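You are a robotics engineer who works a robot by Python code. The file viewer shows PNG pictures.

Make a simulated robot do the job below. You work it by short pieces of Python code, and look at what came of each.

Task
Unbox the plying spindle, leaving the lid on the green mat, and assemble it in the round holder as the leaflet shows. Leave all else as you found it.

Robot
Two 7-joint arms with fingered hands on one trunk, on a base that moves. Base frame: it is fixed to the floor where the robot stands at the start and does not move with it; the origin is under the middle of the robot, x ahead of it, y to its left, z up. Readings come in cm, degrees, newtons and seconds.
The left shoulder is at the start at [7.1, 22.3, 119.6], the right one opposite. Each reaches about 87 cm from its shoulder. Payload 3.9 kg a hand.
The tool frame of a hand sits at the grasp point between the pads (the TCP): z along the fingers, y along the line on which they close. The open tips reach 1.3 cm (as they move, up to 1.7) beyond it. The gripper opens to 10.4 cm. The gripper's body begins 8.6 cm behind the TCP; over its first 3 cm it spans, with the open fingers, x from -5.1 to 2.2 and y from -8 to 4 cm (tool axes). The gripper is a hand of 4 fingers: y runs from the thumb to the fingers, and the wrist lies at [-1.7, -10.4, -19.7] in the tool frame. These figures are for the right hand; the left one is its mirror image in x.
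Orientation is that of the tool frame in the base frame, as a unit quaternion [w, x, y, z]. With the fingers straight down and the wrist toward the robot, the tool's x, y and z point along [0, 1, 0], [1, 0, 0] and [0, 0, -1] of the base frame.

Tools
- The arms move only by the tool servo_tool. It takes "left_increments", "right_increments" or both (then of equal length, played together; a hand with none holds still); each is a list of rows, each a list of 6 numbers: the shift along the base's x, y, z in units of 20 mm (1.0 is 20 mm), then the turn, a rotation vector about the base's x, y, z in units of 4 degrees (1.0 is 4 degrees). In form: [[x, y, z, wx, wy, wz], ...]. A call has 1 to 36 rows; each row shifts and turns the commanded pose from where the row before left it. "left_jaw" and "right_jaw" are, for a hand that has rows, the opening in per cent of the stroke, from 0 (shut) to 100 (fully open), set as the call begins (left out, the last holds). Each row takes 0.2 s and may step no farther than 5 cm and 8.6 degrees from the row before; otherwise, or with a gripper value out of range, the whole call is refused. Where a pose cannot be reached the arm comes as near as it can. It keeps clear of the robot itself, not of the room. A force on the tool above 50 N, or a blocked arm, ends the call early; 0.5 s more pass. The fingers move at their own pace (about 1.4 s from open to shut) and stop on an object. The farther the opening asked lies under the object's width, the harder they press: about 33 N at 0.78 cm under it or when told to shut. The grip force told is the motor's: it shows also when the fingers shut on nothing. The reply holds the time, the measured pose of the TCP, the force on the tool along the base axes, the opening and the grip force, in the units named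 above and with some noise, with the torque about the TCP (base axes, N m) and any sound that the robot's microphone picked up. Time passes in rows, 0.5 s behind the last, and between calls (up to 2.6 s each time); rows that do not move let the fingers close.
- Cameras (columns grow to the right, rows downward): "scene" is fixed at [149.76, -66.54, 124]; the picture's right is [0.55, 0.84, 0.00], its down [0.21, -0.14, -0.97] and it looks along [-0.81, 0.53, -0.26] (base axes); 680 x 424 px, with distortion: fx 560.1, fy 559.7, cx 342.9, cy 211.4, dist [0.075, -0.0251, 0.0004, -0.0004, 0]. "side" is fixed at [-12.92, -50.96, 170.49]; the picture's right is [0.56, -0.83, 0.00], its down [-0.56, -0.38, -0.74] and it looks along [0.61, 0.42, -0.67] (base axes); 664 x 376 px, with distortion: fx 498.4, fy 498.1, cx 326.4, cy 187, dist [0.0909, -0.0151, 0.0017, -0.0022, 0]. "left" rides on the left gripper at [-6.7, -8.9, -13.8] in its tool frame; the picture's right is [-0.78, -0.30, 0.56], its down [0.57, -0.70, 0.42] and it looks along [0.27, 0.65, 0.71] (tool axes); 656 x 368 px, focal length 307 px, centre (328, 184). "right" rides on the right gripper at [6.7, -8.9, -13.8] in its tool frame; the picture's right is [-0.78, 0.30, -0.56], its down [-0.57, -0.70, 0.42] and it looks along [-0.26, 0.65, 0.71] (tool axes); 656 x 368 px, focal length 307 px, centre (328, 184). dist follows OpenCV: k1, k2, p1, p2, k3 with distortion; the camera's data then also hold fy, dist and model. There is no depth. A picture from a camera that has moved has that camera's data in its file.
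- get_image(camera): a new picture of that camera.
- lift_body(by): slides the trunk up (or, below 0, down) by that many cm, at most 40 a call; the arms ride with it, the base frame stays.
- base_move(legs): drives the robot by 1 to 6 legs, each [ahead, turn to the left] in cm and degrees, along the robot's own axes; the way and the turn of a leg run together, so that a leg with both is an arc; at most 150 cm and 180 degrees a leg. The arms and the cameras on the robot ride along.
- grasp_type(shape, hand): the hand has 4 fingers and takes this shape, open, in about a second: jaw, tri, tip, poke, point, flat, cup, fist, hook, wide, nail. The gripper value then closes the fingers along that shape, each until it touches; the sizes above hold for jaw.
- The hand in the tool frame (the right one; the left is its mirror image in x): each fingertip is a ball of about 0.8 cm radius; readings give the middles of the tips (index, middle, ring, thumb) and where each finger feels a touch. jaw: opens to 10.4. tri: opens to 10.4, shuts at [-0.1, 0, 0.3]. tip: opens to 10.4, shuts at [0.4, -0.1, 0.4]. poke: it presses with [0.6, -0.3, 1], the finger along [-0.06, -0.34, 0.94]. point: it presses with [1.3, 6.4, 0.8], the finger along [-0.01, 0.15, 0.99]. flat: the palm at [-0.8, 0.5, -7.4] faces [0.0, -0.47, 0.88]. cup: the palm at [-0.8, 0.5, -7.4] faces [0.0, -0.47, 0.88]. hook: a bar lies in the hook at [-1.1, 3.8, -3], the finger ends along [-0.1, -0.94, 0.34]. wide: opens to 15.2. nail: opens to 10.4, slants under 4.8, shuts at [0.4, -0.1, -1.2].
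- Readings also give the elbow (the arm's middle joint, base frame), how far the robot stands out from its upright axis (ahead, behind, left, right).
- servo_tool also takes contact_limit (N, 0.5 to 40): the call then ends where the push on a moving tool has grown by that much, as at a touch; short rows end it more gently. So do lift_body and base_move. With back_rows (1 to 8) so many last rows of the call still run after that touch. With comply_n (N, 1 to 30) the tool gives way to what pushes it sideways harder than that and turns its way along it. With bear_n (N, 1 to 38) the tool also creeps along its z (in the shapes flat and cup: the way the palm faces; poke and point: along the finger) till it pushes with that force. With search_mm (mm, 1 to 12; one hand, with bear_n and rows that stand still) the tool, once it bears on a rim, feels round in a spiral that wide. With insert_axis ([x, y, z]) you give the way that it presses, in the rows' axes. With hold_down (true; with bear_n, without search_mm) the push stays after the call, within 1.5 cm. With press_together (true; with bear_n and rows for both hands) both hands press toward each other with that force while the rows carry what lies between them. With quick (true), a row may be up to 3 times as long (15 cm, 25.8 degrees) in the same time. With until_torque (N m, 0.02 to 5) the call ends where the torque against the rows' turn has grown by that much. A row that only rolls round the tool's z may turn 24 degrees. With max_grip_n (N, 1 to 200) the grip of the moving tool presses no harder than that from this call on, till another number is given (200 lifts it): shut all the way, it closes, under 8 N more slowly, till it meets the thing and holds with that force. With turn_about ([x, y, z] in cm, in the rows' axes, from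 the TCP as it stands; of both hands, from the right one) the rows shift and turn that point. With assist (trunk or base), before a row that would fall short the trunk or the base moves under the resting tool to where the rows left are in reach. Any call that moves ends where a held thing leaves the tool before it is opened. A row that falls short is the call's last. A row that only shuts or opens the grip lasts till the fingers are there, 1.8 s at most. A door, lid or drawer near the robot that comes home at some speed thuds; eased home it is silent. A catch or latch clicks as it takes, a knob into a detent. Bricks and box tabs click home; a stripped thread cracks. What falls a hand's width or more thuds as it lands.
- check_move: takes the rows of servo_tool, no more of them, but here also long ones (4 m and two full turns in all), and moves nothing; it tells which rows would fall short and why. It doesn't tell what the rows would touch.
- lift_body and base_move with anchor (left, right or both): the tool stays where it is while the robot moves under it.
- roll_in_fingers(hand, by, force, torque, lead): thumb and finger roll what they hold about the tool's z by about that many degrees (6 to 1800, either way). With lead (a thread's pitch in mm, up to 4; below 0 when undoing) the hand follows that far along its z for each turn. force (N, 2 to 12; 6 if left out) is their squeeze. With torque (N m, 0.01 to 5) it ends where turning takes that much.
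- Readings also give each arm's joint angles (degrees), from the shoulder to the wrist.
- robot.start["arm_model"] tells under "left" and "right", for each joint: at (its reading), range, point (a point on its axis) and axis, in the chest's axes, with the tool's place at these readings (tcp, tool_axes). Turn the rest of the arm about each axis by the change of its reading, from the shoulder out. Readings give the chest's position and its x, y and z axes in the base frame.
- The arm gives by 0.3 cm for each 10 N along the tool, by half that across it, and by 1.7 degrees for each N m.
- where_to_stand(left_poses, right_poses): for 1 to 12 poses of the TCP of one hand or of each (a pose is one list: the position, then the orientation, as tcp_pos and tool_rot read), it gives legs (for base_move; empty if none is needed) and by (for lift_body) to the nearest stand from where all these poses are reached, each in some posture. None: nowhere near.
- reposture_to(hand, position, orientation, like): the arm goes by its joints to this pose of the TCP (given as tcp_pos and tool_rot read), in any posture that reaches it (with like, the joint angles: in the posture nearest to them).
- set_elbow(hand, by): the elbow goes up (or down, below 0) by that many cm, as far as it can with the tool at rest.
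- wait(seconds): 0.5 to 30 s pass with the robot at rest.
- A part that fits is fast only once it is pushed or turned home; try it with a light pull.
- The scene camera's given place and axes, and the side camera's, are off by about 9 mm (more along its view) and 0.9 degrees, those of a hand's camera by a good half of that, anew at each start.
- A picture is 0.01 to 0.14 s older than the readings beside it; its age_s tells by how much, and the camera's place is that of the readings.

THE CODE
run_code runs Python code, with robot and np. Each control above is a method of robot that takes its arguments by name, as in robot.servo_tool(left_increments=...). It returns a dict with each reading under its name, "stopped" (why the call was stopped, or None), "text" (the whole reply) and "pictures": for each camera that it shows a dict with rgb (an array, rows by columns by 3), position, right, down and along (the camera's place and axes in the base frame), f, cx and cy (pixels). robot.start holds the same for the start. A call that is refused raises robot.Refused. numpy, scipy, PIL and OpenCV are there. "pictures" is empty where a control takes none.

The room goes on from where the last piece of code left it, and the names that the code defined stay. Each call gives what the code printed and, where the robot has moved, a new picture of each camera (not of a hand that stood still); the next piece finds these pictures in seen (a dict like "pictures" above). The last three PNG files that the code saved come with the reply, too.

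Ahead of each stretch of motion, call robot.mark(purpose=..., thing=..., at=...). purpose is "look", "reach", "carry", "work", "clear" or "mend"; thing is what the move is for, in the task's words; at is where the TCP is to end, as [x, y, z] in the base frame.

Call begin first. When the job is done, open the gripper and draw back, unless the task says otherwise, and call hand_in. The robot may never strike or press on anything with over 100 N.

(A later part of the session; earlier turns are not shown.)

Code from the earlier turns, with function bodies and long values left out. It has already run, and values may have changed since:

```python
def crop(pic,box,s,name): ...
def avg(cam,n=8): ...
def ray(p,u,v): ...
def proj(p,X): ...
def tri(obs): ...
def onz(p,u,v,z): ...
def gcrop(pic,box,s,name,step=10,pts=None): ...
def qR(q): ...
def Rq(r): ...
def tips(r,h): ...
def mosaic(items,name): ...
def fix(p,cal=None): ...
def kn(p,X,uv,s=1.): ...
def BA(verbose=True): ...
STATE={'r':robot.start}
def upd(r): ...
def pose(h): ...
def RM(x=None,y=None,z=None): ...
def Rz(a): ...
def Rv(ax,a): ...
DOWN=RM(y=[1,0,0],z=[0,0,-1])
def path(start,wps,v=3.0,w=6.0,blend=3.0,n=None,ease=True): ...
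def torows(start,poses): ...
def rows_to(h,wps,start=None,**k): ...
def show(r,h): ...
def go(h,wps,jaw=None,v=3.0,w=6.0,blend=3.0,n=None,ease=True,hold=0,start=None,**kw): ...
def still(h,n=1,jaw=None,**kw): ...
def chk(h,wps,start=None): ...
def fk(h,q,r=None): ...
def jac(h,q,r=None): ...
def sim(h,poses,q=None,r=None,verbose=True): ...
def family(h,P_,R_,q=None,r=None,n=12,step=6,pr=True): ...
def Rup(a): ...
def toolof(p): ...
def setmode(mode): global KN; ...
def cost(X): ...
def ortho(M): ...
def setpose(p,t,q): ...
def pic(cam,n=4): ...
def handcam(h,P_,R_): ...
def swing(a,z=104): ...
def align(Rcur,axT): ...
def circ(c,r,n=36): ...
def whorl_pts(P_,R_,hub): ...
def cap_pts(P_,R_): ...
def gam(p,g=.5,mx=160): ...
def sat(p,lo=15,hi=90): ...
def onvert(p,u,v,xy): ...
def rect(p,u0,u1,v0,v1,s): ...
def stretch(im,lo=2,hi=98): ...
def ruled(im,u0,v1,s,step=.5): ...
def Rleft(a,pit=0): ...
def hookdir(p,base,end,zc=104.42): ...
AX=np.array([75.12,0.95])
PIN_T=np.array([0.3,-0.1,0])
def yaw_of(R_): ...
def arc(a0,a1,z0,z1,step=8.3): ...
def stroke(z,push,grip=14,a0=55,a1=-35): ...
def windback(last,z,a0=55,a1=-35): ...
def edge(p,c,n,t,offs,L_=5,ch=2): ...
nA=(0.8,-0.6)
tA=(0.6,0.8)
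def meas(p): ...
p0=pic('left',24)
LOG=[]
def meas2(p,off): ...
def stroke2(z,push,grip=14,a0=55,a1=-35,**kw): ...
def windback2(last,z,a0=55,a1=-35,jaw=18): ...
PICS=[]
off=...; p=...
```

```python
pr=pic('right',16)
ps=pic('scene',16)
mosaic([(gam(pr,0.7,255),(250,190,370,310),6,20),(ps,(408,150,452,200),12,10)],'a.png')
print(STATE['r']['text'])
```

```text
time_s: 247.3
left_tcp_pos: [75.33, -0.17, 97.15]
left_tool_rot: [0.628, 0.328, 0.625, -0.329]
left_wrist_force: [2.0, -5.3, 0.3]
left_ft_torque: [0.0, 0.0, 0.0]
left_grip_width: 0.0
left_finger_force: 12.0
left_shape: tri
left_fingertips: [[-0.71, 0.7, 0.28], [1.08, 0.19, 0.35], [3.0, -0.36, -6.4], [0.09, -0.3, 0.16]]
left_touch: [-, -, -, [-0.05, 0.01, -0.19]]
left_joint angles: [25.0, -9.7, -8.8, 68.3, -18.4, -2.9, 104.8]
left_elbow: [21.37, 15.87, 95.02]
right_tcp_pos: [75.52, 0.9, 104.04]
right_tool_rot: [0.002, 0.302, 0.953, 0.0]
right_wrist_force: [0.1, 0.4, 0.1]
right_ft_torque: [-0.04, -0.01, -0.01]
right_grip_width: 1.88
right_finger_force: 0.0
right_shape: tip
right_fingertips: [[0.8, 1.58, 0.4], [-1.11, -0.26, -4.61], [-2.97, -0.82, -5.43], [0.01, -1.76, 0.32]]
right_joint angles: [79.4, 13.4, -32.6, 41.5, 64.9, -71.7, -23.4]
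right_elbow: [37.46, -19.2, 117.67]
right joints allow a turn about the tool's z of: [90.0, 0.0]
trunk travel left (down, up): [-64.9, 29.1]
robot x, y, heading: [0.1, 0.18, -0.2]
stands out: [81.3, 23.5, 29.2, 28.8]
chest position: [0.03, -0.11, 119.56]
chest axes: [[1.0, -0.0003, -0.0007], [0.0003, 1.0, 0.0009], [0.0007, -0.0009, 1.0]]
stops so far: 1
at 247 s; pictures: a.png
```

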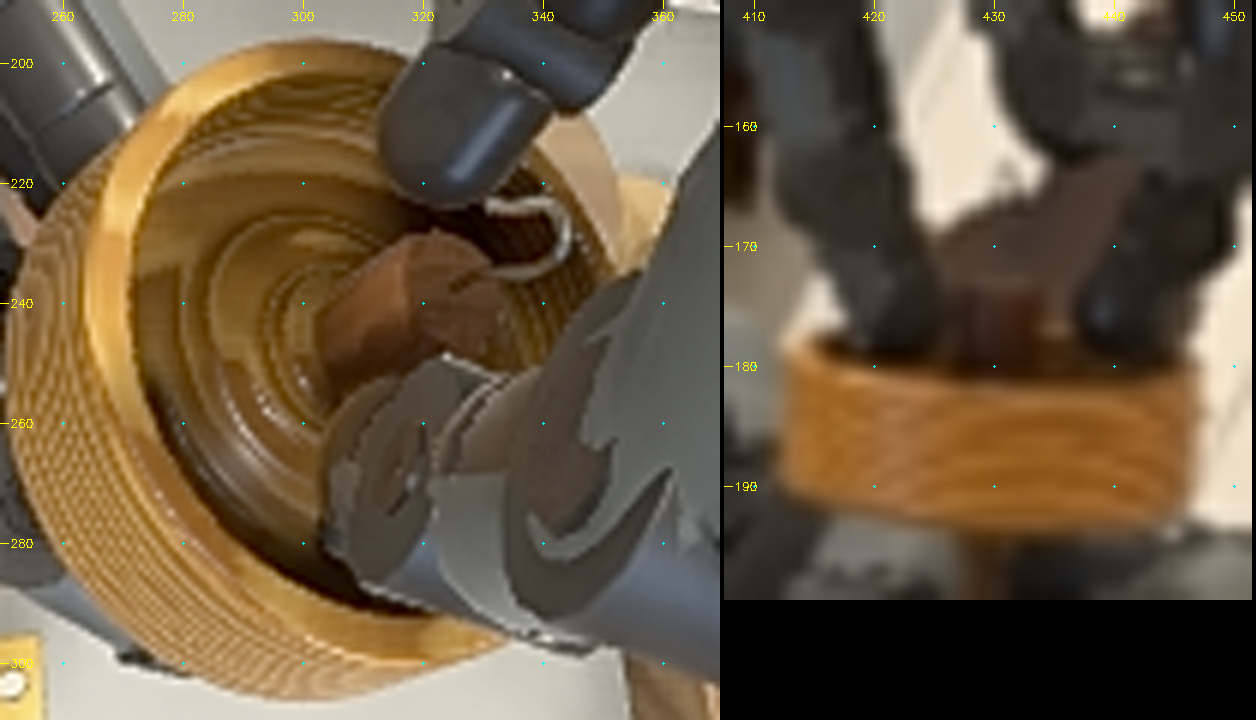

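```python
def stroke3(z,push,grip=14,a0=55,a1=-35,gain=0.5,**kw):
    Pr,Rr=pose('right')
    R0_=Rz(a0)*DOWN;p0_=(np.r_[AX,z]-R0_.apply(PIN_T),R0_)
    Pr=p0_[0]+gain*(np.array(Pr)-p0_[0])
    ar=arc(a0,a1,z,z)
    ar=[(p-[0,0,push*min(1,(k+1)/3)],R_) for k,(p,R_) in enumerate(ar)]
    rows=torows((Pr,Rr),[p0_,p0_,p0_]+ar)
    r=upd(robot.servo_tool(right_increments=rows,right_jaw=0,max_grip_n=grip,**kw))
    print('S t',r['time_s'],r['stopped'],r['right_tcp_pos'],'yaw',round(yaw_of(pose('right')[1]),1),'F',r['right_wrist_force'],'T',r['right_ft_torque'],'w',r['right_grip_width'],r['right_finger_force'],'| L',r['left_wrist_force'],r['left_ft_torque'],[x is not None for x in (r.get('left_touch') or [])])
    return r,ar[-1]
RP=[pr]
robot.mark(purpose='work',thing='hook',at=[75.3,0.8,104.1])
for k in range(4):
    r,last=stroke3(104.15,0.25,14,until_torque=0.07)
    if r['stopped'] or 'sound' in r['text'].lower(): print(r['text']);break
    r2=windback2(last,104.15)
    p=pic('left',24);m=meas2(p,off);print('MEAS',m);LOG.append(m);off=m[0];PICS.append(p);RP.append(pic('right',8))
    if r2['stopped']: break
mosaic([(gam(q,0.7,255),(250,190,370,310),2.6,40) for q in RP[-4:]],'a.png')
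mosaic([(q,(400,115,480,205),3,20) for q in PICS[-4:]],'b.png')
```

```text
S t 251.3 None [75.23, 0.55, 103.94] yaw -35.0 F [-2.3, -1.7, 1.2] T [0.0, -0.02, -0.02] w 0.86 13.8 | L [4.9, -5.7, 0.5] [-0.02, 0.01, -0.01] [False, False, False, True]
W t 255.0 None [75.42, 0.86, 104.28] F [0.0, -0.1, -0.2] w 1.93
MEAS (-4.81, 0.13, 0.13)
S t 258.1 None [74.97, 0.58, 104.08] yaw -35.2 F [-0.3, 0.1, 0.7] T [0.01, -0.03, 0.0] w 1.05 14.1 | L [3.3, -6.1, 0.1] [0.0, 0.0, -0.03] [False, False, False, True]
W t 261.1 None [75.39, 0.85, 104.25] F [0.0, 0.6, 0.3] w 2.09
MEAS (-5.45, 0.5, 0.06)
S t 264.4 None [74.98, 0.73, 103.9] yaw -35.2 F [-0.3, 1.6, 0.0] T [0.04, -0.03, -0.01] w 1.0 14.6 | L [1.1, -6.5, 1.0] [0.0, -0.04, 0.02] []
W t 267.4 None [75.52, 0.97, 104.17] F [-0.1, 0.3, -0.7] w 1.85
MEAS (-5.59, 0.3, 0.44)
S t 270.6 None [74.93, 0.56, 104.0] yaw -35.1 F [0.2, 0.3, 1.8] T [-0.01, 0.01, 0.06] w 0.85 14.3 | L [0.9, -6.7, 0.1] [-0.01, 0.02, -0.01] []
W t 273.7 None [75.27, 0.9, 104.15] F [0.4, -0.6, -0.7] w 2.1
MEAS (-5.84, 0.84, -1.66)
at 274 s; pictures: scene, side, a.png, b.png
```

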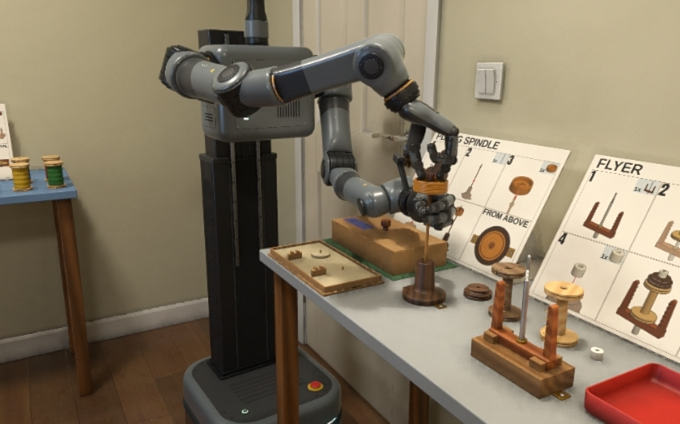

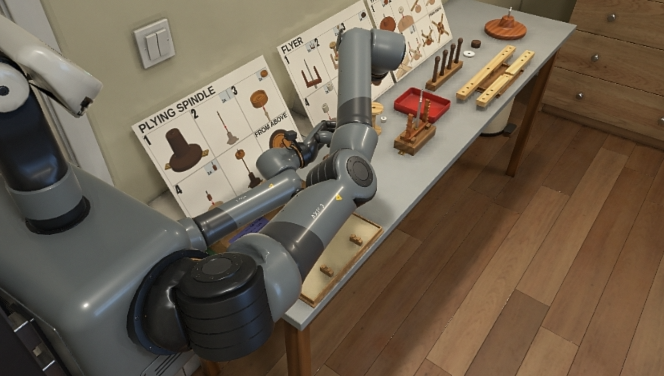

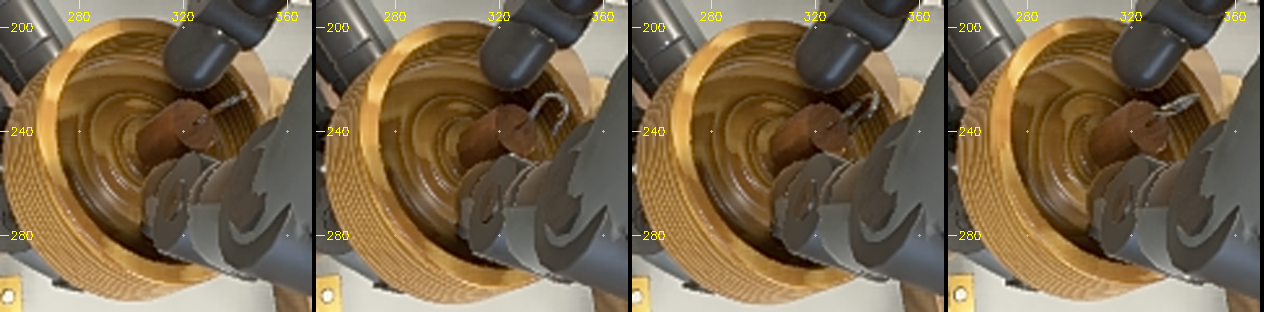

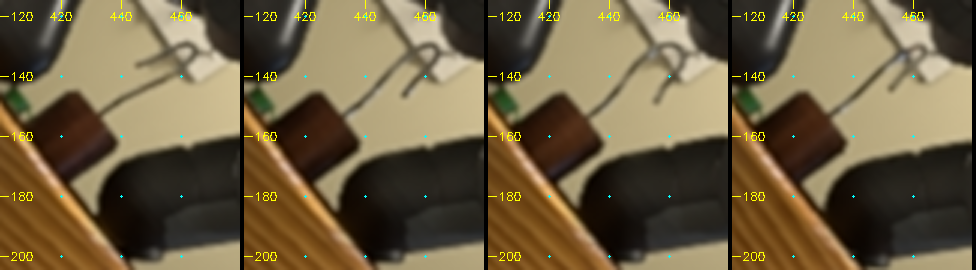

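```python
pr2=pic('right',24)
mosaic([(gam(RP[-2],0.7,255),(250,190,370,310),5,40),(gam(pr2,0.7,255),(250,190,370,310),5,40)],'a.png')
mosaic([(gam(PICS[-2],0.7,255),(310,110,480,290),3.6,20),(gam(PICS[-1],0.7,255),(310,110,480,290),3.6,20)],'b.png')
from PIL import Image
Image.fromarray(np.clip(gam(PICS[-1],0.7,255)['rgb'],0,255).astype(np.uint8)).resize((1312,736),Image.LANCZOS).save('c.png')
print(STATE['r']['text'])
```

```text
time_s: 273.7
left_tcp_pos: [75.35, -0.18, 97.15]
left_tool_rot: [0.628, 0.328, 0.625, -0.329]
left_wrist_force: [1.3, -5.3, -0.2]
left_ft_torque: [0.0, 0.01, 0.01]
left_grip_width: 0.0
left_finger_force: 12.2
left_shape: tri
left_fingertips: [[-0.71, 0.7, 0.28], [1.08, 0.19, 0.35], [3.0, -0.36, -6.4], [0.09, -0.3, 0.16]]
left_touch: [-, -, -, [-0.03, 0.11, -0.13]]
left_joint angles: [25.1, -9.7, -8.8, 68.1, -18.4, -2.8, 104.7]
left_elbow: [21.17, 15.94, 95.09]
right_tcp_pos: [75.27, 0.9, 104.15]
right_tool_rot: [-0.002, 0.301, 0.954, 0.0]
right_wrist_force: [0.4, -0.6, -0.7]
right_ft_torque: [-0.02, 0.0, 0.0]
right_grip_width: 2.1
right_finger_force: 0.1
right_shape: tip
right_fingertips: [[0.83, 1.58, 0.38], [-1.1, -0.44, -4.54], [-2.96, -0.68, -5.4], [-0.05, -1.77, 0.2]]
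right_joint angles: [79.9, 13.7, -33.4, 41.1, 66.0, -71.8, -23.0]
right_elbow: [37.82, -19.11, 117.7]
right joints allow a turn about the tool's z of: [90.0, 0.0]
trunk travel left (down, up): [-64.9, 29.1]
robot x, y, heading: [0.1, 0.18, -0.2]
stands out: [81.3, 23.5, 29.2, 28.8]
chest position: [-0.03, -0.1, 119.65]
chest axes: [[1.0, -0.0002, -0.0005], [0.0002, 1.0, 0.0012], [0.0005, -0.0012, 1.0]]
stops so far: 1
at 274 s; pictures: a.png, b.png, c.png
```

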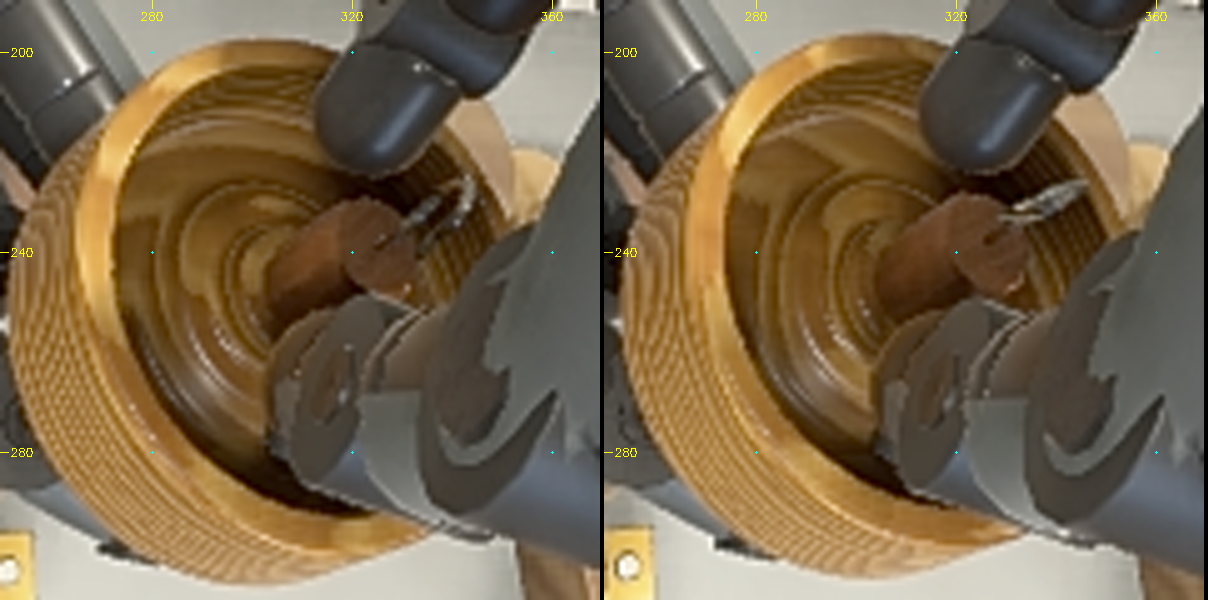

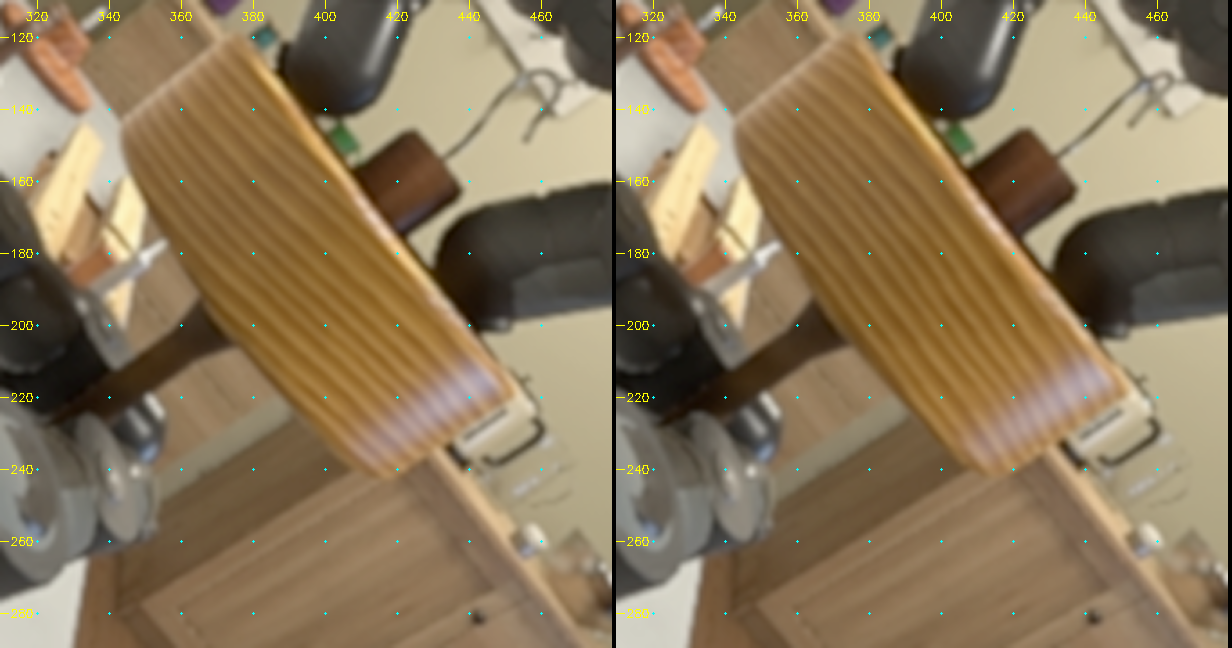

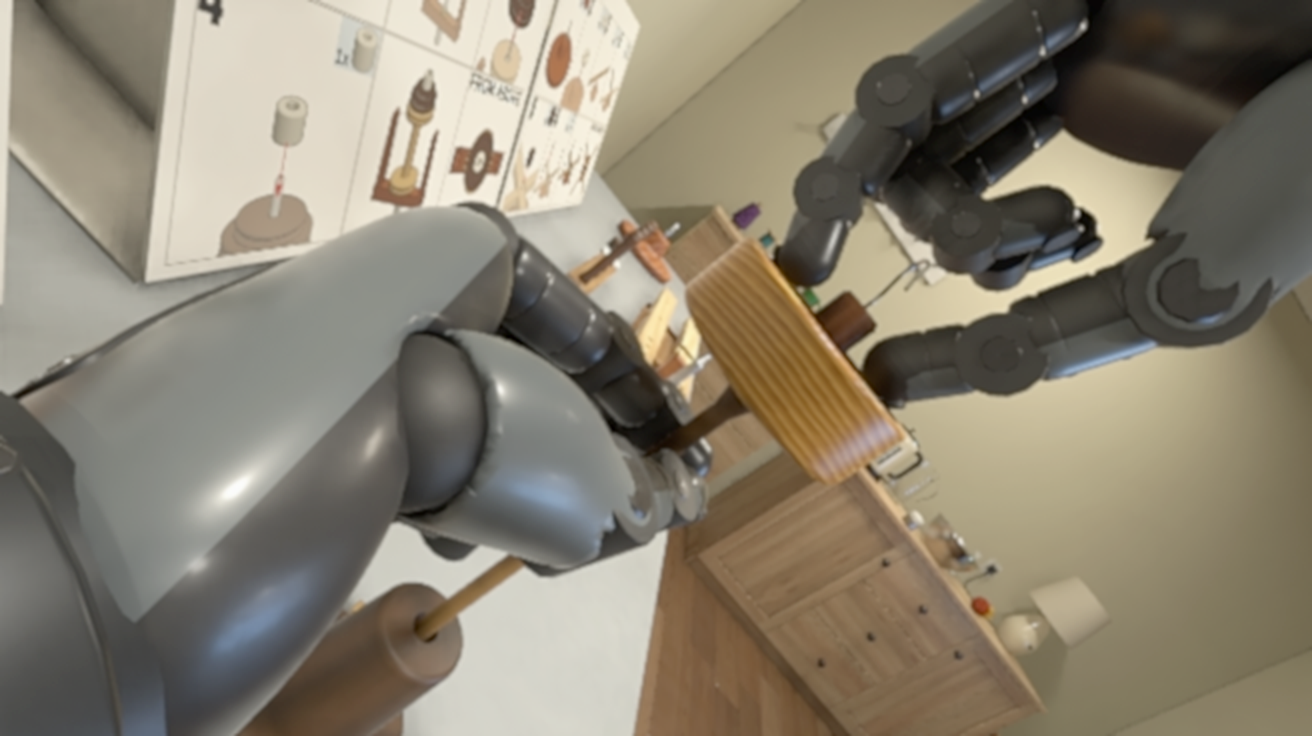

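```python
from scipy.ndimage import map_coordinates as mc
def unwrap(p,c,z,r0,r1,nr=30,na=360):
    th=np.radians(np.arange(na));rr=np.linspace(r0,r1,nr)
    P=np.stack([c[0]+rr[:,None]*np.cos(th),c[1]+rr[:,None]*np.sin(th),np.full((nr,na),z)],-1).reshape(-1,3)
    uv=np.array([proj(p,q) for q in P])
    return np.stack([mc(p['rgb'][...,k].astype(float),[uv[:,1],uv[:,0]],order=1) for k in range(3)],-1).reshape(nr,na,3)
def side(p,c,r,z0,z1,nr=40,na=360):
    th=np.radians(np.arange(na));zz=np.linspace(z1,z0,nr)
    P=np.stack([np.broadcast_to(c[0]+r*np.cos(th),(nr,na)),np.broadcast_to(c[1]+r*np.sin(th),(nr,na)),np.broadcast_to(zz[:,None],(nr,na))],-1).reshape(-1,3)
    uv=np.array([proj(p,q) for q in P])
    return np.stack([mc(p['rgb'][...,k].astype(float),[uv[:,1],uv[:,0]],order=1) for k in range(3)],-1).reshape(nr,na,3)
ims=[]
for q in RP[-4:-1]+[pr2]:
    qq=fix(q) if 'fixed' not in q else q
    ims.append(np.vstack([unwrap(q,AX,103.0,0.3,3.2),side(q,AX,3.05,101.0,103.0),np.zeros((3,360,3))]))
im=np.vstack(ims);im=255*(np.clip(im,0,255)/255)**0.7
Image.fromarray(im.astype(np.uint8)).resize((1260,int(im.shape[0]*3.5)),Image.BICUBIC).save('a.png')
mosaic([(gam(q,0.7,255),(305,210,355,260),6,100) for q in RP[-4:-1]+[pr2]],'b.png')
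```

```text
at 274 s; pictures: a.png, b.png
```

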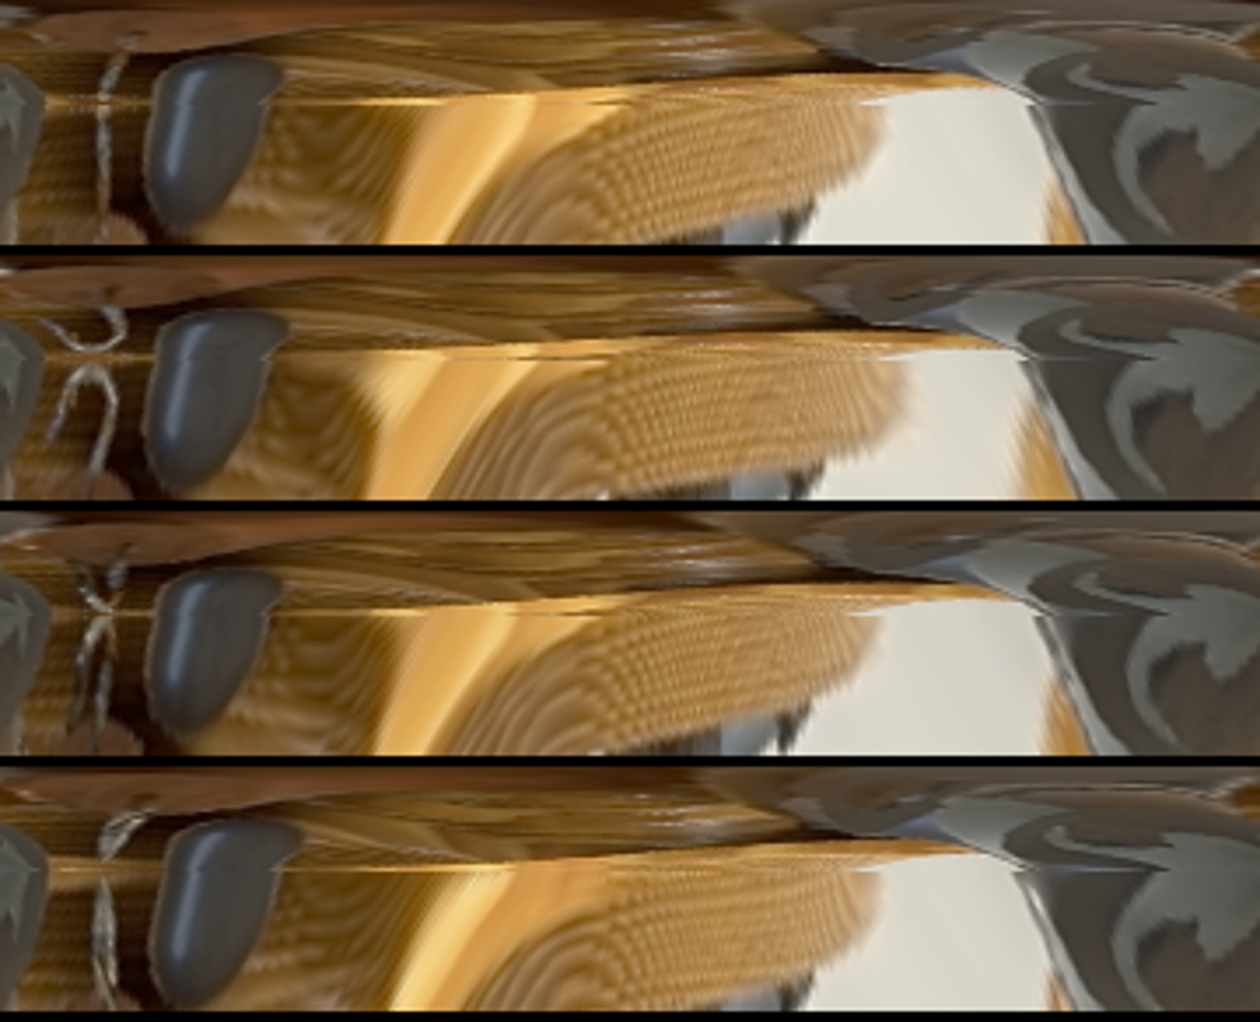

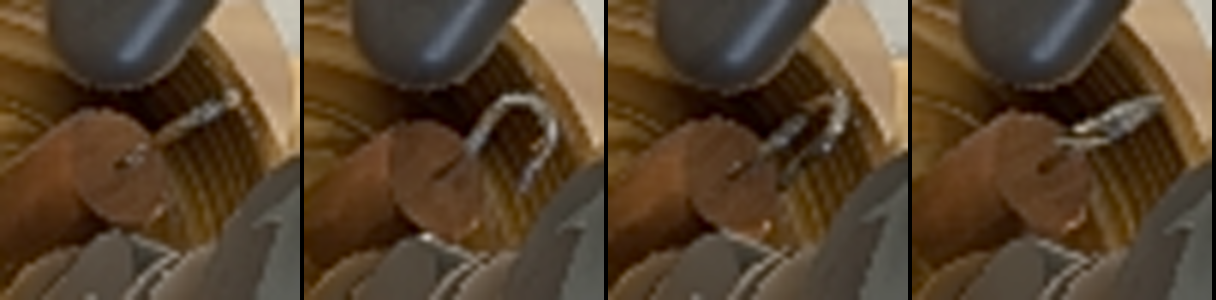

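```python
robot.mark(purpose='work',thing='shaft',at=[75.2,0.35,97.1])
Pl,Rl=pose('left')
d=Rl.apply([0,0.2,-0.5]);d[2]=0
rows=[[0]*6,list(d/2/2)+[0,0,0],list(d/2/2)+[0,0,0]]
r=upd(robot.servo_tool(left_increments=rows,left_jaw=13));show(r,'left');print(r['left_fingertips'],r.get('left_touch'))
pl=pic('left',12)
Pl,Rl=pose('left')
mosaic([(gam(pl,0.6,255),(250,160,400,300),6,20,[Pl+Rl.apply([0,0,0.3]),[75.17,0.72,97.1],[75.15,0.8,99.5]])],'a.png')
```

```text
t 276.8 stopped: None {'tcp_pos': [75.08, 0.87, 96.97], 'tool_rot': [0.628, 0.328, 0.625, -0.329], 'wrist_force': [0.5, -0.5, -0.5], 'ft_torque': [0.02, -0.07, 0.01], 'grip_width': 1.43, 'finger_force': 0.1, 'joint angles': [24.3, -8.0, -9.9, 69.3, -17.3, -3.1, 105.3], 'elbow': [21.11, 16.6, 94.55]}
  extra {"left joints allow a turn about the tool's z of": [0.0, -150.0], 'stops so far': 1}
[[-0.79, 1.41, 0.41], [1.07, 1.48, 0.32], [2.93, -0.74, -5.41], [0.0, -1.55, 0.14]] None
Traceback (most recent call last):
  File "code97", line 8, in <module>
    mosaic([(gam(pl,0.6,255),(250,160,400,300),6,20,[Pl+Rl.apply([0,0,0.3]),[75.17,0.72,97.1],[75.15,0.8,99.5]])],'a.png')
    ~~~~~~^^^^^^^^^^^^^^^^^^^^^^^^^^^^^^^^^^^^^^^^^^^^^^^^^^^^^^^^^^^^^^^^^^^^^^^^^^^^^^^^^^^^^^^^^^^^^^^^^^^^^^^^^^^^^^^^
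  File "code4", line 13, in mosaic
    gcrop(*it[:3],'_t.png',*it[3:]); ims.append(np.array(Image.open('_t.png')))
    ~~~~~^^^^^^^^^^^^^^^^^^^^^^^^^^
  File "code2", line 47, in gcrop
    for u,v in np.atleast_2d(pts):
        ^^^
ValueError: too many values to unpack (expected 2)
at 277 s; pictures: scene, left, side
```

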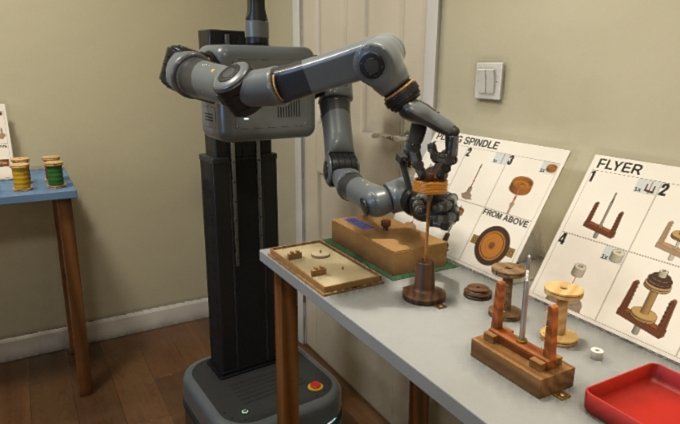

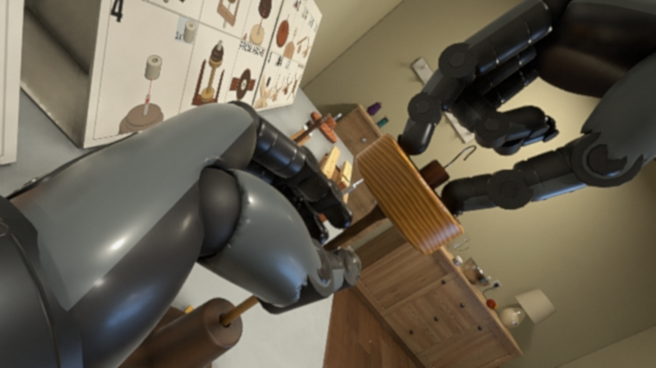

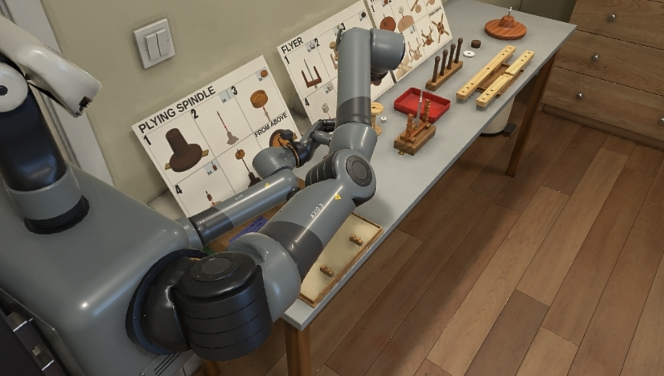

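```python
pr3=pic('right',12)
pts=[Pl+Rl.apply([0,0,0.3]),np.array([75.17,0.72,97.1]),np.array([75.15,0.8,99.5]),np.array([75.12,0.95,104.03]),np.array([75.25,0.41,87.46])]
mosaic([(gam(pl,0.6,255),(210,140,460,340),3,20,[proj(pl,q) for q in pts]),(gam(pr3,0.7,255),(250,190,370,310),4,40,[proj(pr3,pts[3])])],'a.png')
mosaic([(gam(pr2,0.7,255),(250,190,370,310),4,20),(gam(pr3,0.7,255),(250,190,370,310),4,20)],'b.png')
```

```text
at 277 s; pictures: a.png, b.png
```

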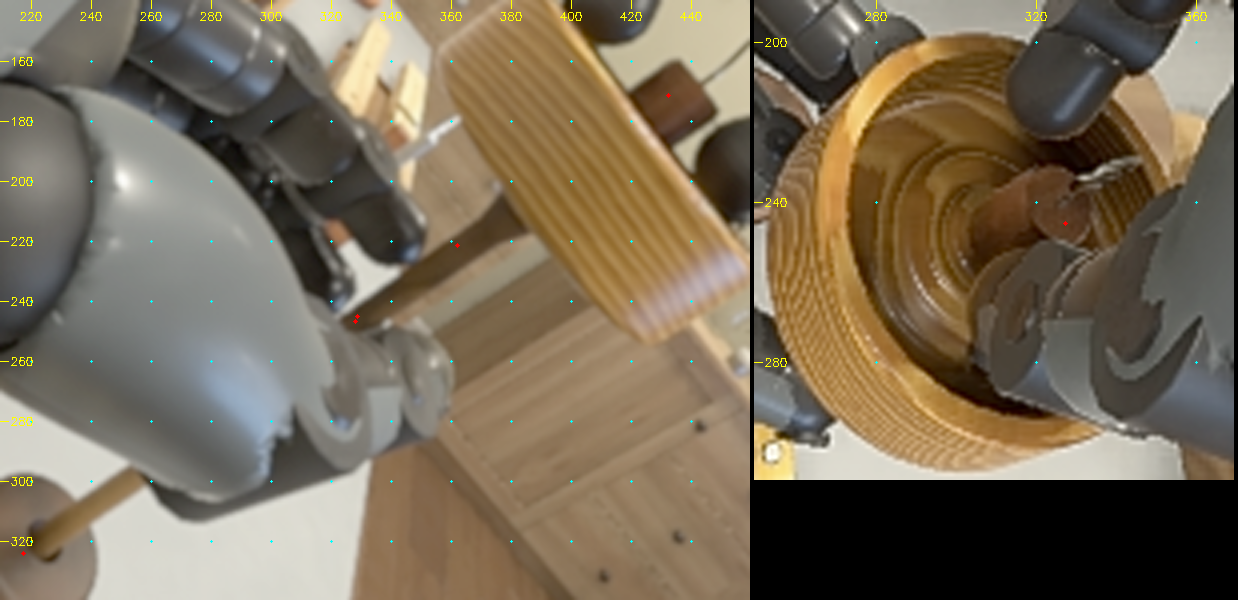

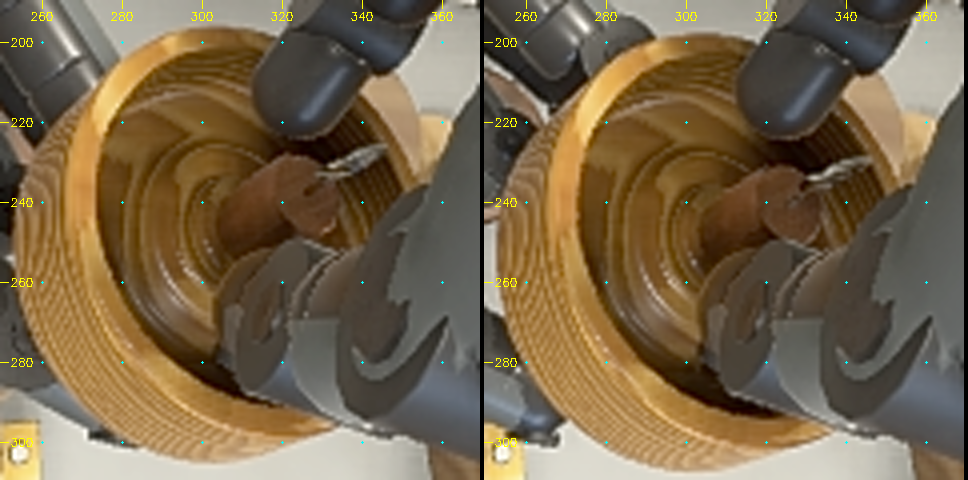

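```python
robot.mark(purpose='work',thing='shaft',at=[75.2,0.7,97.0])
d=Rl.apply([0,0,0.2]);d[2]=0
r=upd(robot.servo_tool(left_increments=[list(d/2)+[0,0,0],[0]*6,[0]*6,[0]*6],left_jaw=0,max_grip_n=18));show(r,'left');print(r['left_fingertips'],r.get('left_touch'))
pl=pic('left',24);pr3=pic('right',12)
mosaic([(gam(pl,0.6,255),(260,120,490,300),3,20),(gam(pr3,0.7,255),(250,190,370,310),4,20)],'a.png')
```

```text
t 278.5 stopped: None {'tcp_pos': [75.4, 0.22, 97.0], 'tool_rot': [0.628, 0.328, 0.626, -0.326], 'wrist_force': [3.0, -6.5, -0.2], 'ft_torque': [0.01, -0.01, -0.02], 'grip_width': 0.0, 'finger_force': 17.5, 'joint angles': [24.7, -9.3, -8.8, 68.5, -18.0, -2.8, 104.4], 'elbow': [21.14, 15.83, 94.77]}
  extra {'left_mean force': [1.11, -2.97, 0.17], 'left_touch': [[-0.64, 0.3, -0.4], [0.94, 0.16, -0.2], None, [0.05, -0.21, -0.31]], 'right_mean force': [-0.12, 0.34, 0.08], "left joints allow a turn about the tool's z of": [0.0, -150.0], 'stops so far': 1}
[[-0.71, 0.47, 0.32], [1.08, 0.32, 0.32], [2.94, -0.77, -6.13], [-0.05, -0.49, 0.06]] [[-0.64, 0.3, -0.4], [0.94, 0.16, -0.2], None, [0.05, -0.21, -0.31]]
at 278 s; pictures: scene, left, side, a.png
```

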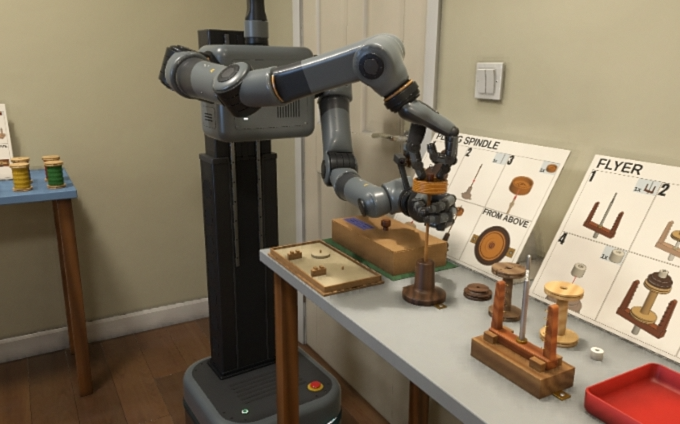

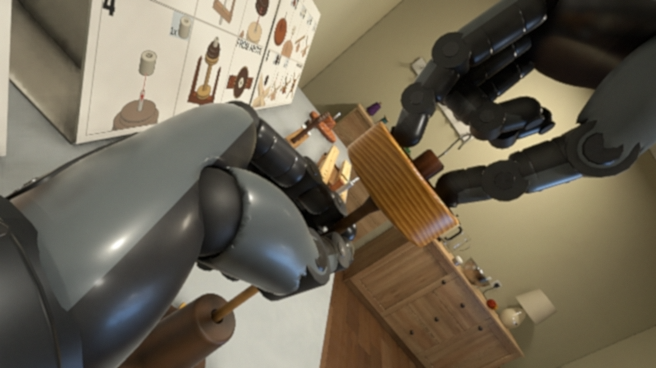

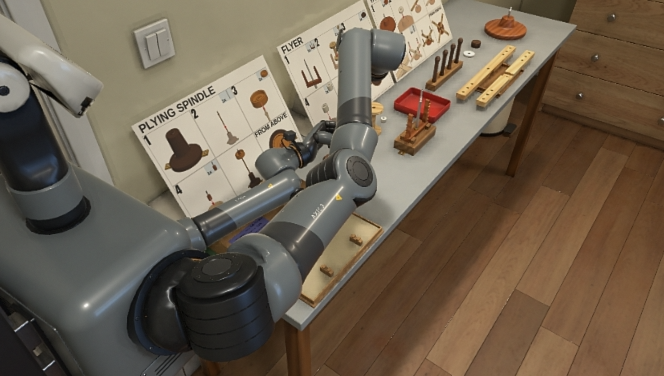

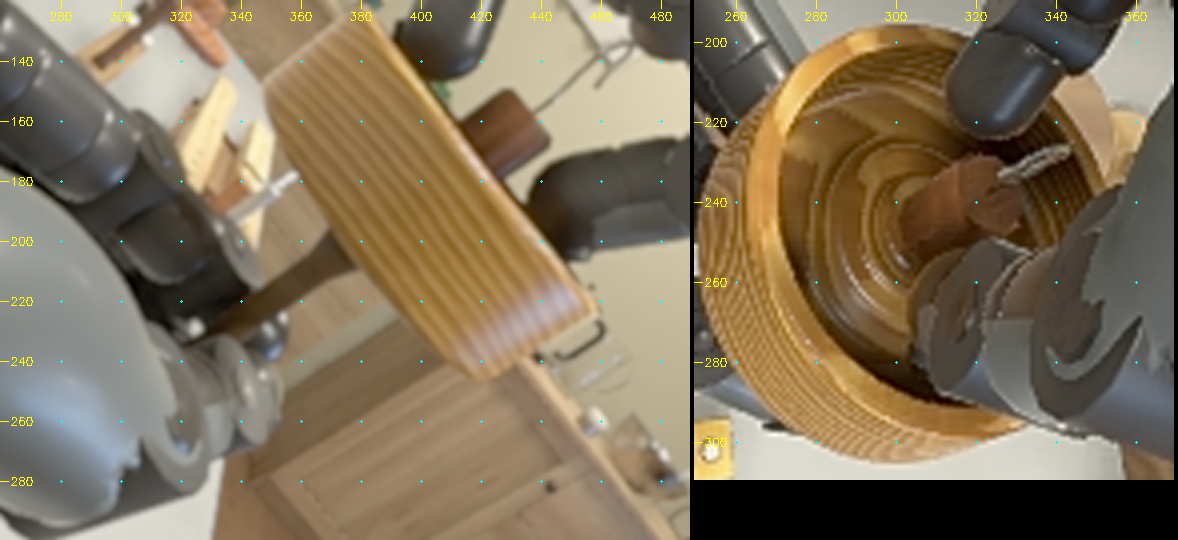

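```python
robot.mark(purpose='work',thing='hook',at=[75.0,0.7,104.0])
AX=[75.05,0.98]
z=104.1;push=0.25
Pr,Rr=pose('right')
R0_=Rz(55)*DOWN;p0_=(np.r_[AX,z]-R0_.apply(PIN_T),R0_)
ar=arc(55,-35,z,z,step=6.0)
ar=[(p-[0,0,push*min(1,(k+1)/3)],R_) for k,(p,R_) in enumerate(ar)]
rows=torows((Pr,Rr),[p0_]*4+ar)
r=upd(robot.servo_tool(right_increments=rows,right_jaw=0,max_grip_n=20,until_torque=0.09))
print(r['text']);print(yaw_of(pose('right')[1]))
pl2=pic('left',24);pr4=pic('right',12)
mosaic([(gam(pl,0.6,255),(330,110,490,260),4,20),(gam(pl2,0.6,255),(330,110,490,260),4,20)],'a.png')
mosaic([(gam(pr4,0.7,255),(230,170,390,320),4,20)],'b.png')
```

```text
time_s: 282.8
left_tcp_pos: [75.3, -0.07, 97.14]
left_tool_rot: [0.628, 0.328, 0.625, -0.327]
left_wrist_force: [2.0, -10.1, 0.1]
left_ft_torque: [-0.02, 0.05, 0.05]
left_grip_width: 0.0
left_finger_force: 18.2
left_shape: tri
left_fingertips: [[-0.7, 0.3, 0.36], [1.17, 0.14, 0.28], [2.94, -0.38, -6.41], [0.18, -0.59, 0.16]]
left_touch: [[-0.65, 0.21, -0.42], -, -, [0.19, -0.19, -0.3]]
left_joint angles: [24.9, -9.9, -8.6, 68.3, -18.2, -2.8, 104.1]
left_elbow: [21.4, 15.78, 94.62]
right_tcp_pos: [74.95, 0.97, 103.9]
right_tool_rot: [-0.003, 0.886, 0.464, 0.002]
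right_wrist_force: [1.9, 4.5, 0.0]
right_ft_torque: [0.01, -0.03, -0.02]
right_grip_width: 0.41
right_finger_force: 1.0
right_shape: tip
right_fingertips: [[0.7, 0.58, 0.4], [-1.09, -0.45, -4.63], [-2.98, -0.73, -5.54], [0.15, -1.23, 0.31]]
right_touch: [[0.33, 0.24, 0.41], -, -, [-0.15, -0.59, 0.22]]
right_joint angles: [81.4, 1.2, -43.1, 38.0, 20.4, -90.3, 76.7]
right_elbow: [36.46, -13.0, 116.37]
right joints allow a turn about the tool's z of: [0.0, -100.0]
trunk travel left (down, up): [-65.0, 29.0]
robot x, y, heading: [0.1, 0.18, -0.2]
stands out: [79.3, 23.5, 29.2, 29.8]
chest position: [0.12, -0.07, 119.71]
chest axes: [[1.0, 0.0, -0.0007], [0.0, 1.0, 0.0007], [0.0007, -0.0007, 1.0]]
stops so far: 1
-34.717088496173375
at 283 s; pictures: scene, right, side, a.png, b.png
```

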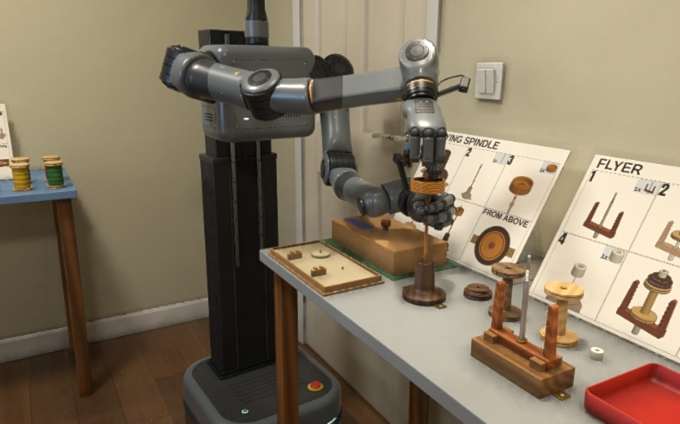

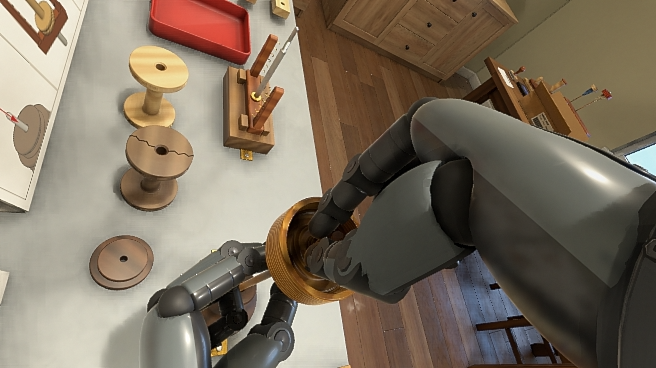

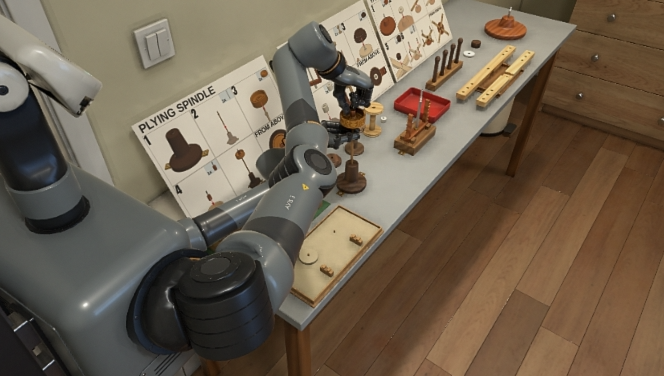

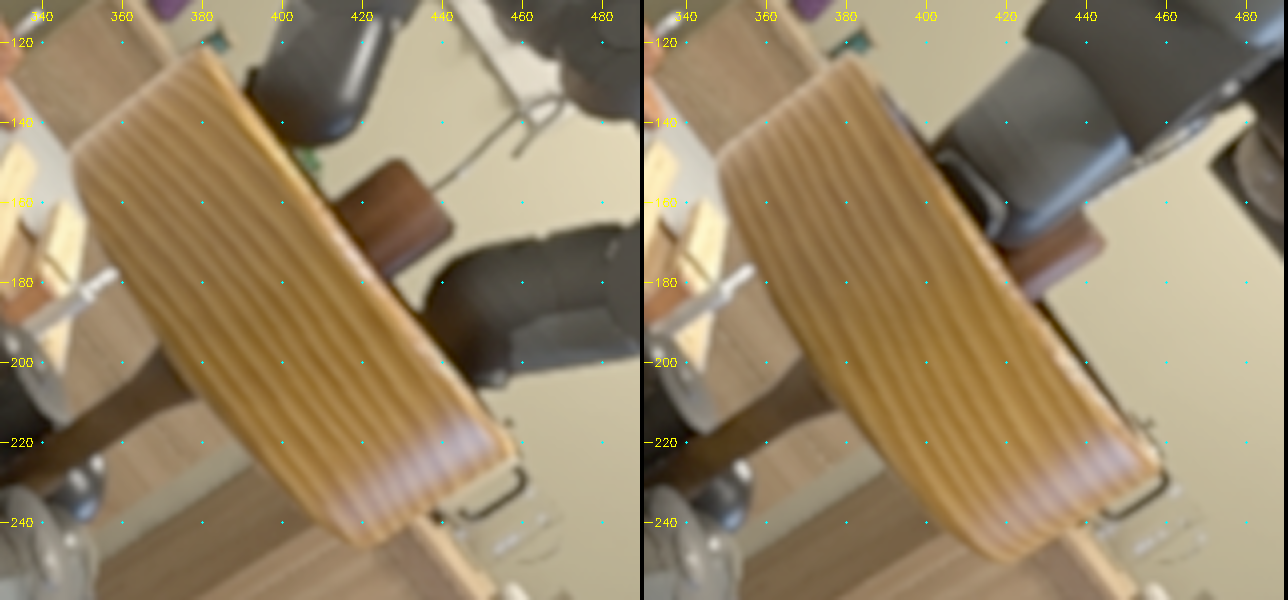

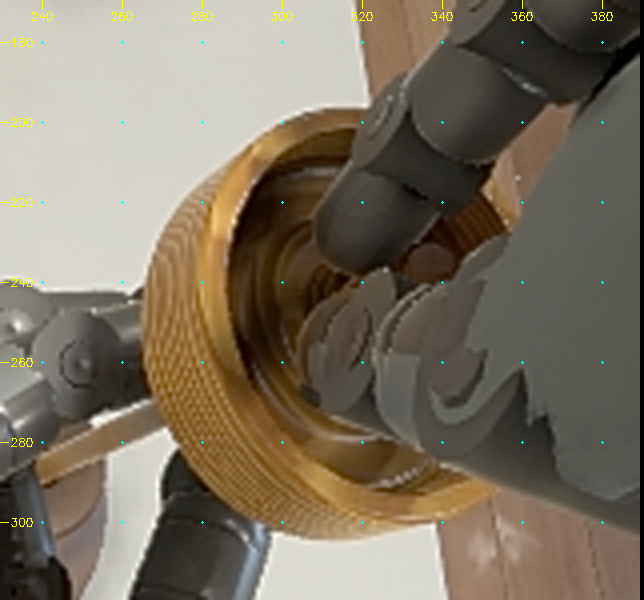

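```python
ps2=pic('scene',24)
mosaic([(ps,(408,155,452,200),12,10),(ps2,(408,155,452,200),12,10)],'a.png')
ims=[]
for q,c in [(RP[-2],[75.12,0.95]),(pr2,[75.12,0.95]),(pr3,[75.05,1.0]),(pr4,[75.0,0.7])]:
    ims.append(np.vstack([unwrap(q,c,103.0,0.3,3.2),side(q,c,3.05,101.0,103.0),np.zeros((3,360,3))]))
im=np.vstack(ims);im=255*(np.clip(im,0,255)/255)**0.7
Image.fromarray(im.astype(np.uint8)).resize((1260,int(im.shape[0]*3.5)),Image.BICUBIC).save('b.png')
```

```text
at 283 s; pictures: a.png, b.png
```

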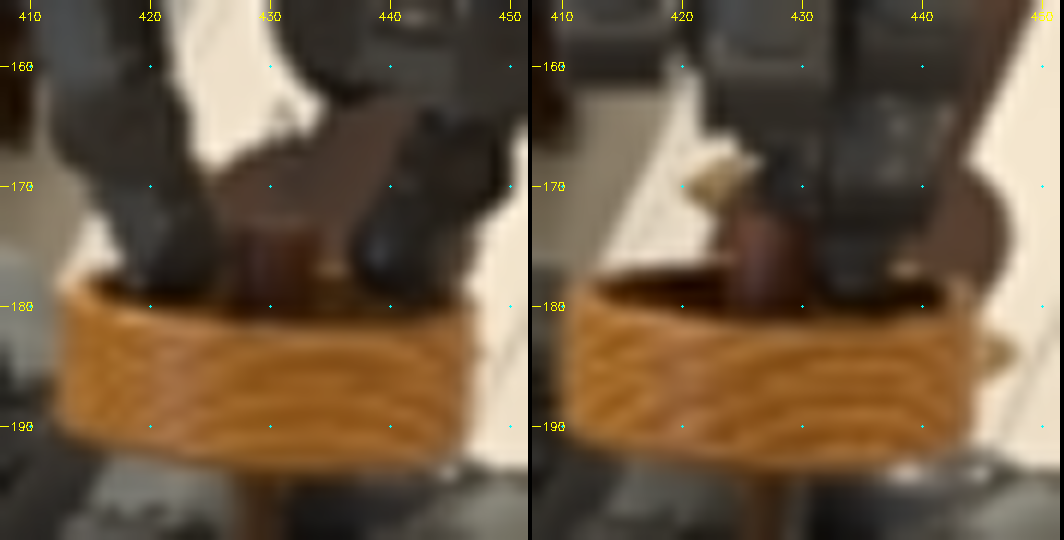

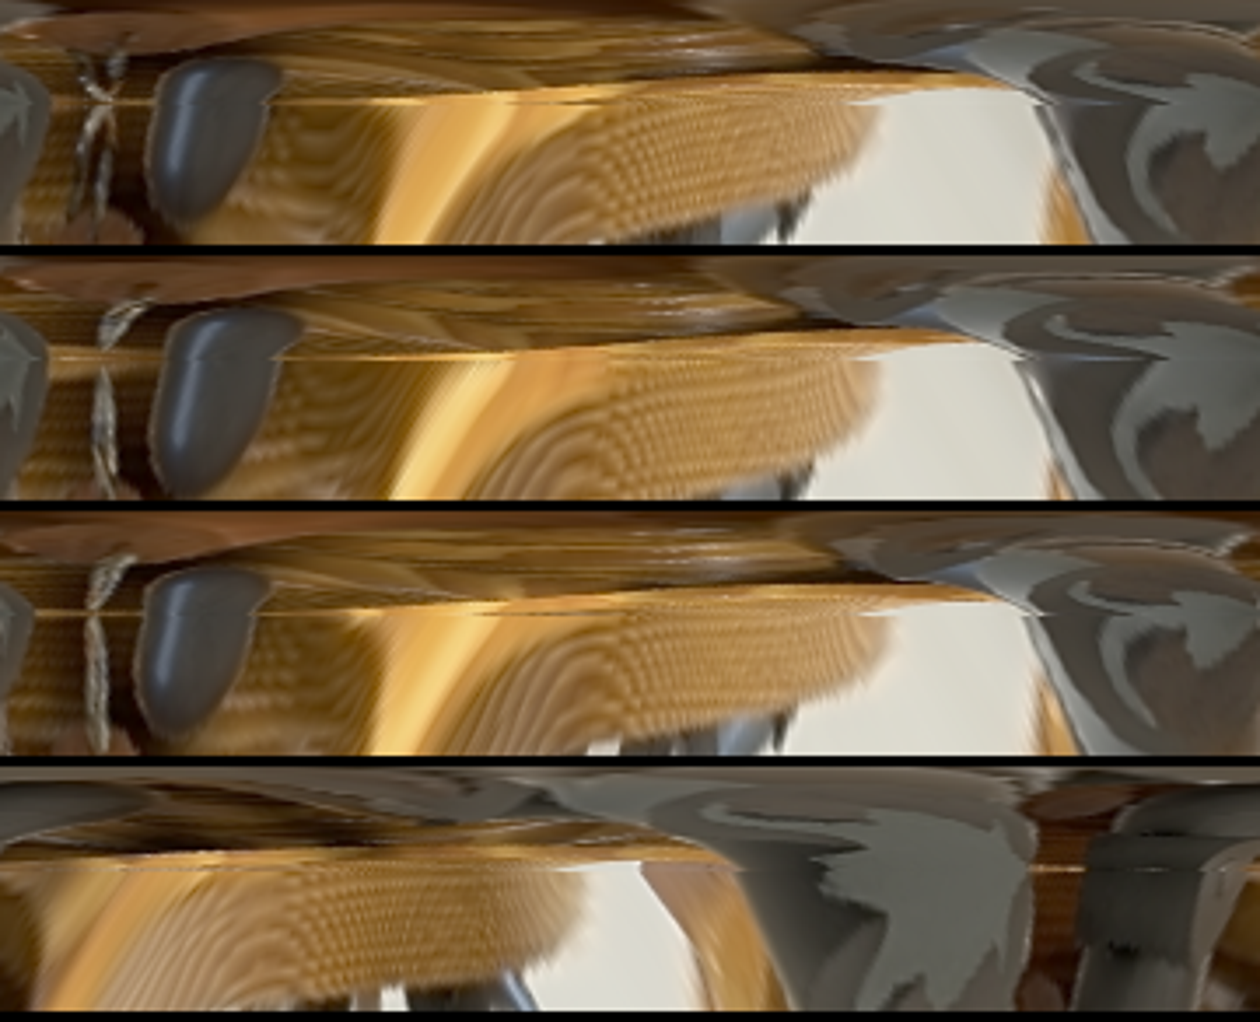

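```python
robot.mark(purpose='work',thing='hook',at=[75.4,0.9,104.15])
r2=windback2(ar[-1],104.15)
pl3=pic('left',32);pr5=pic('right',16)
mosaic([(gam(pl,0.6,255),(330,110,490,260),4,20),(gam(pl3,0.6,255),(330,110,490,260),4,20)],'a.png')
mosaic([(gam(pr3,0.7,255),(250,190,370,310),5,20),(gam(pr5,0.7,255),(250,190,370,310),5,20)],'b.png')
print(r2['left_tcp_pos'],r2['left_wrist_force'],r2.get('left_touch'))
```

```text
W t 285.8 None [75.17, 0.81, 104.19] F [0.2, -0.6, 0.0] w 2.15
[75.45, 0.06, 97.07] [3.9, -8.5, -0.4] [[-0.67, 0.21, -0.4], None, None, [0.21, -0.16, -0.39]]
at 286 s; pictures: scene, right, side, a.png, b.png
```

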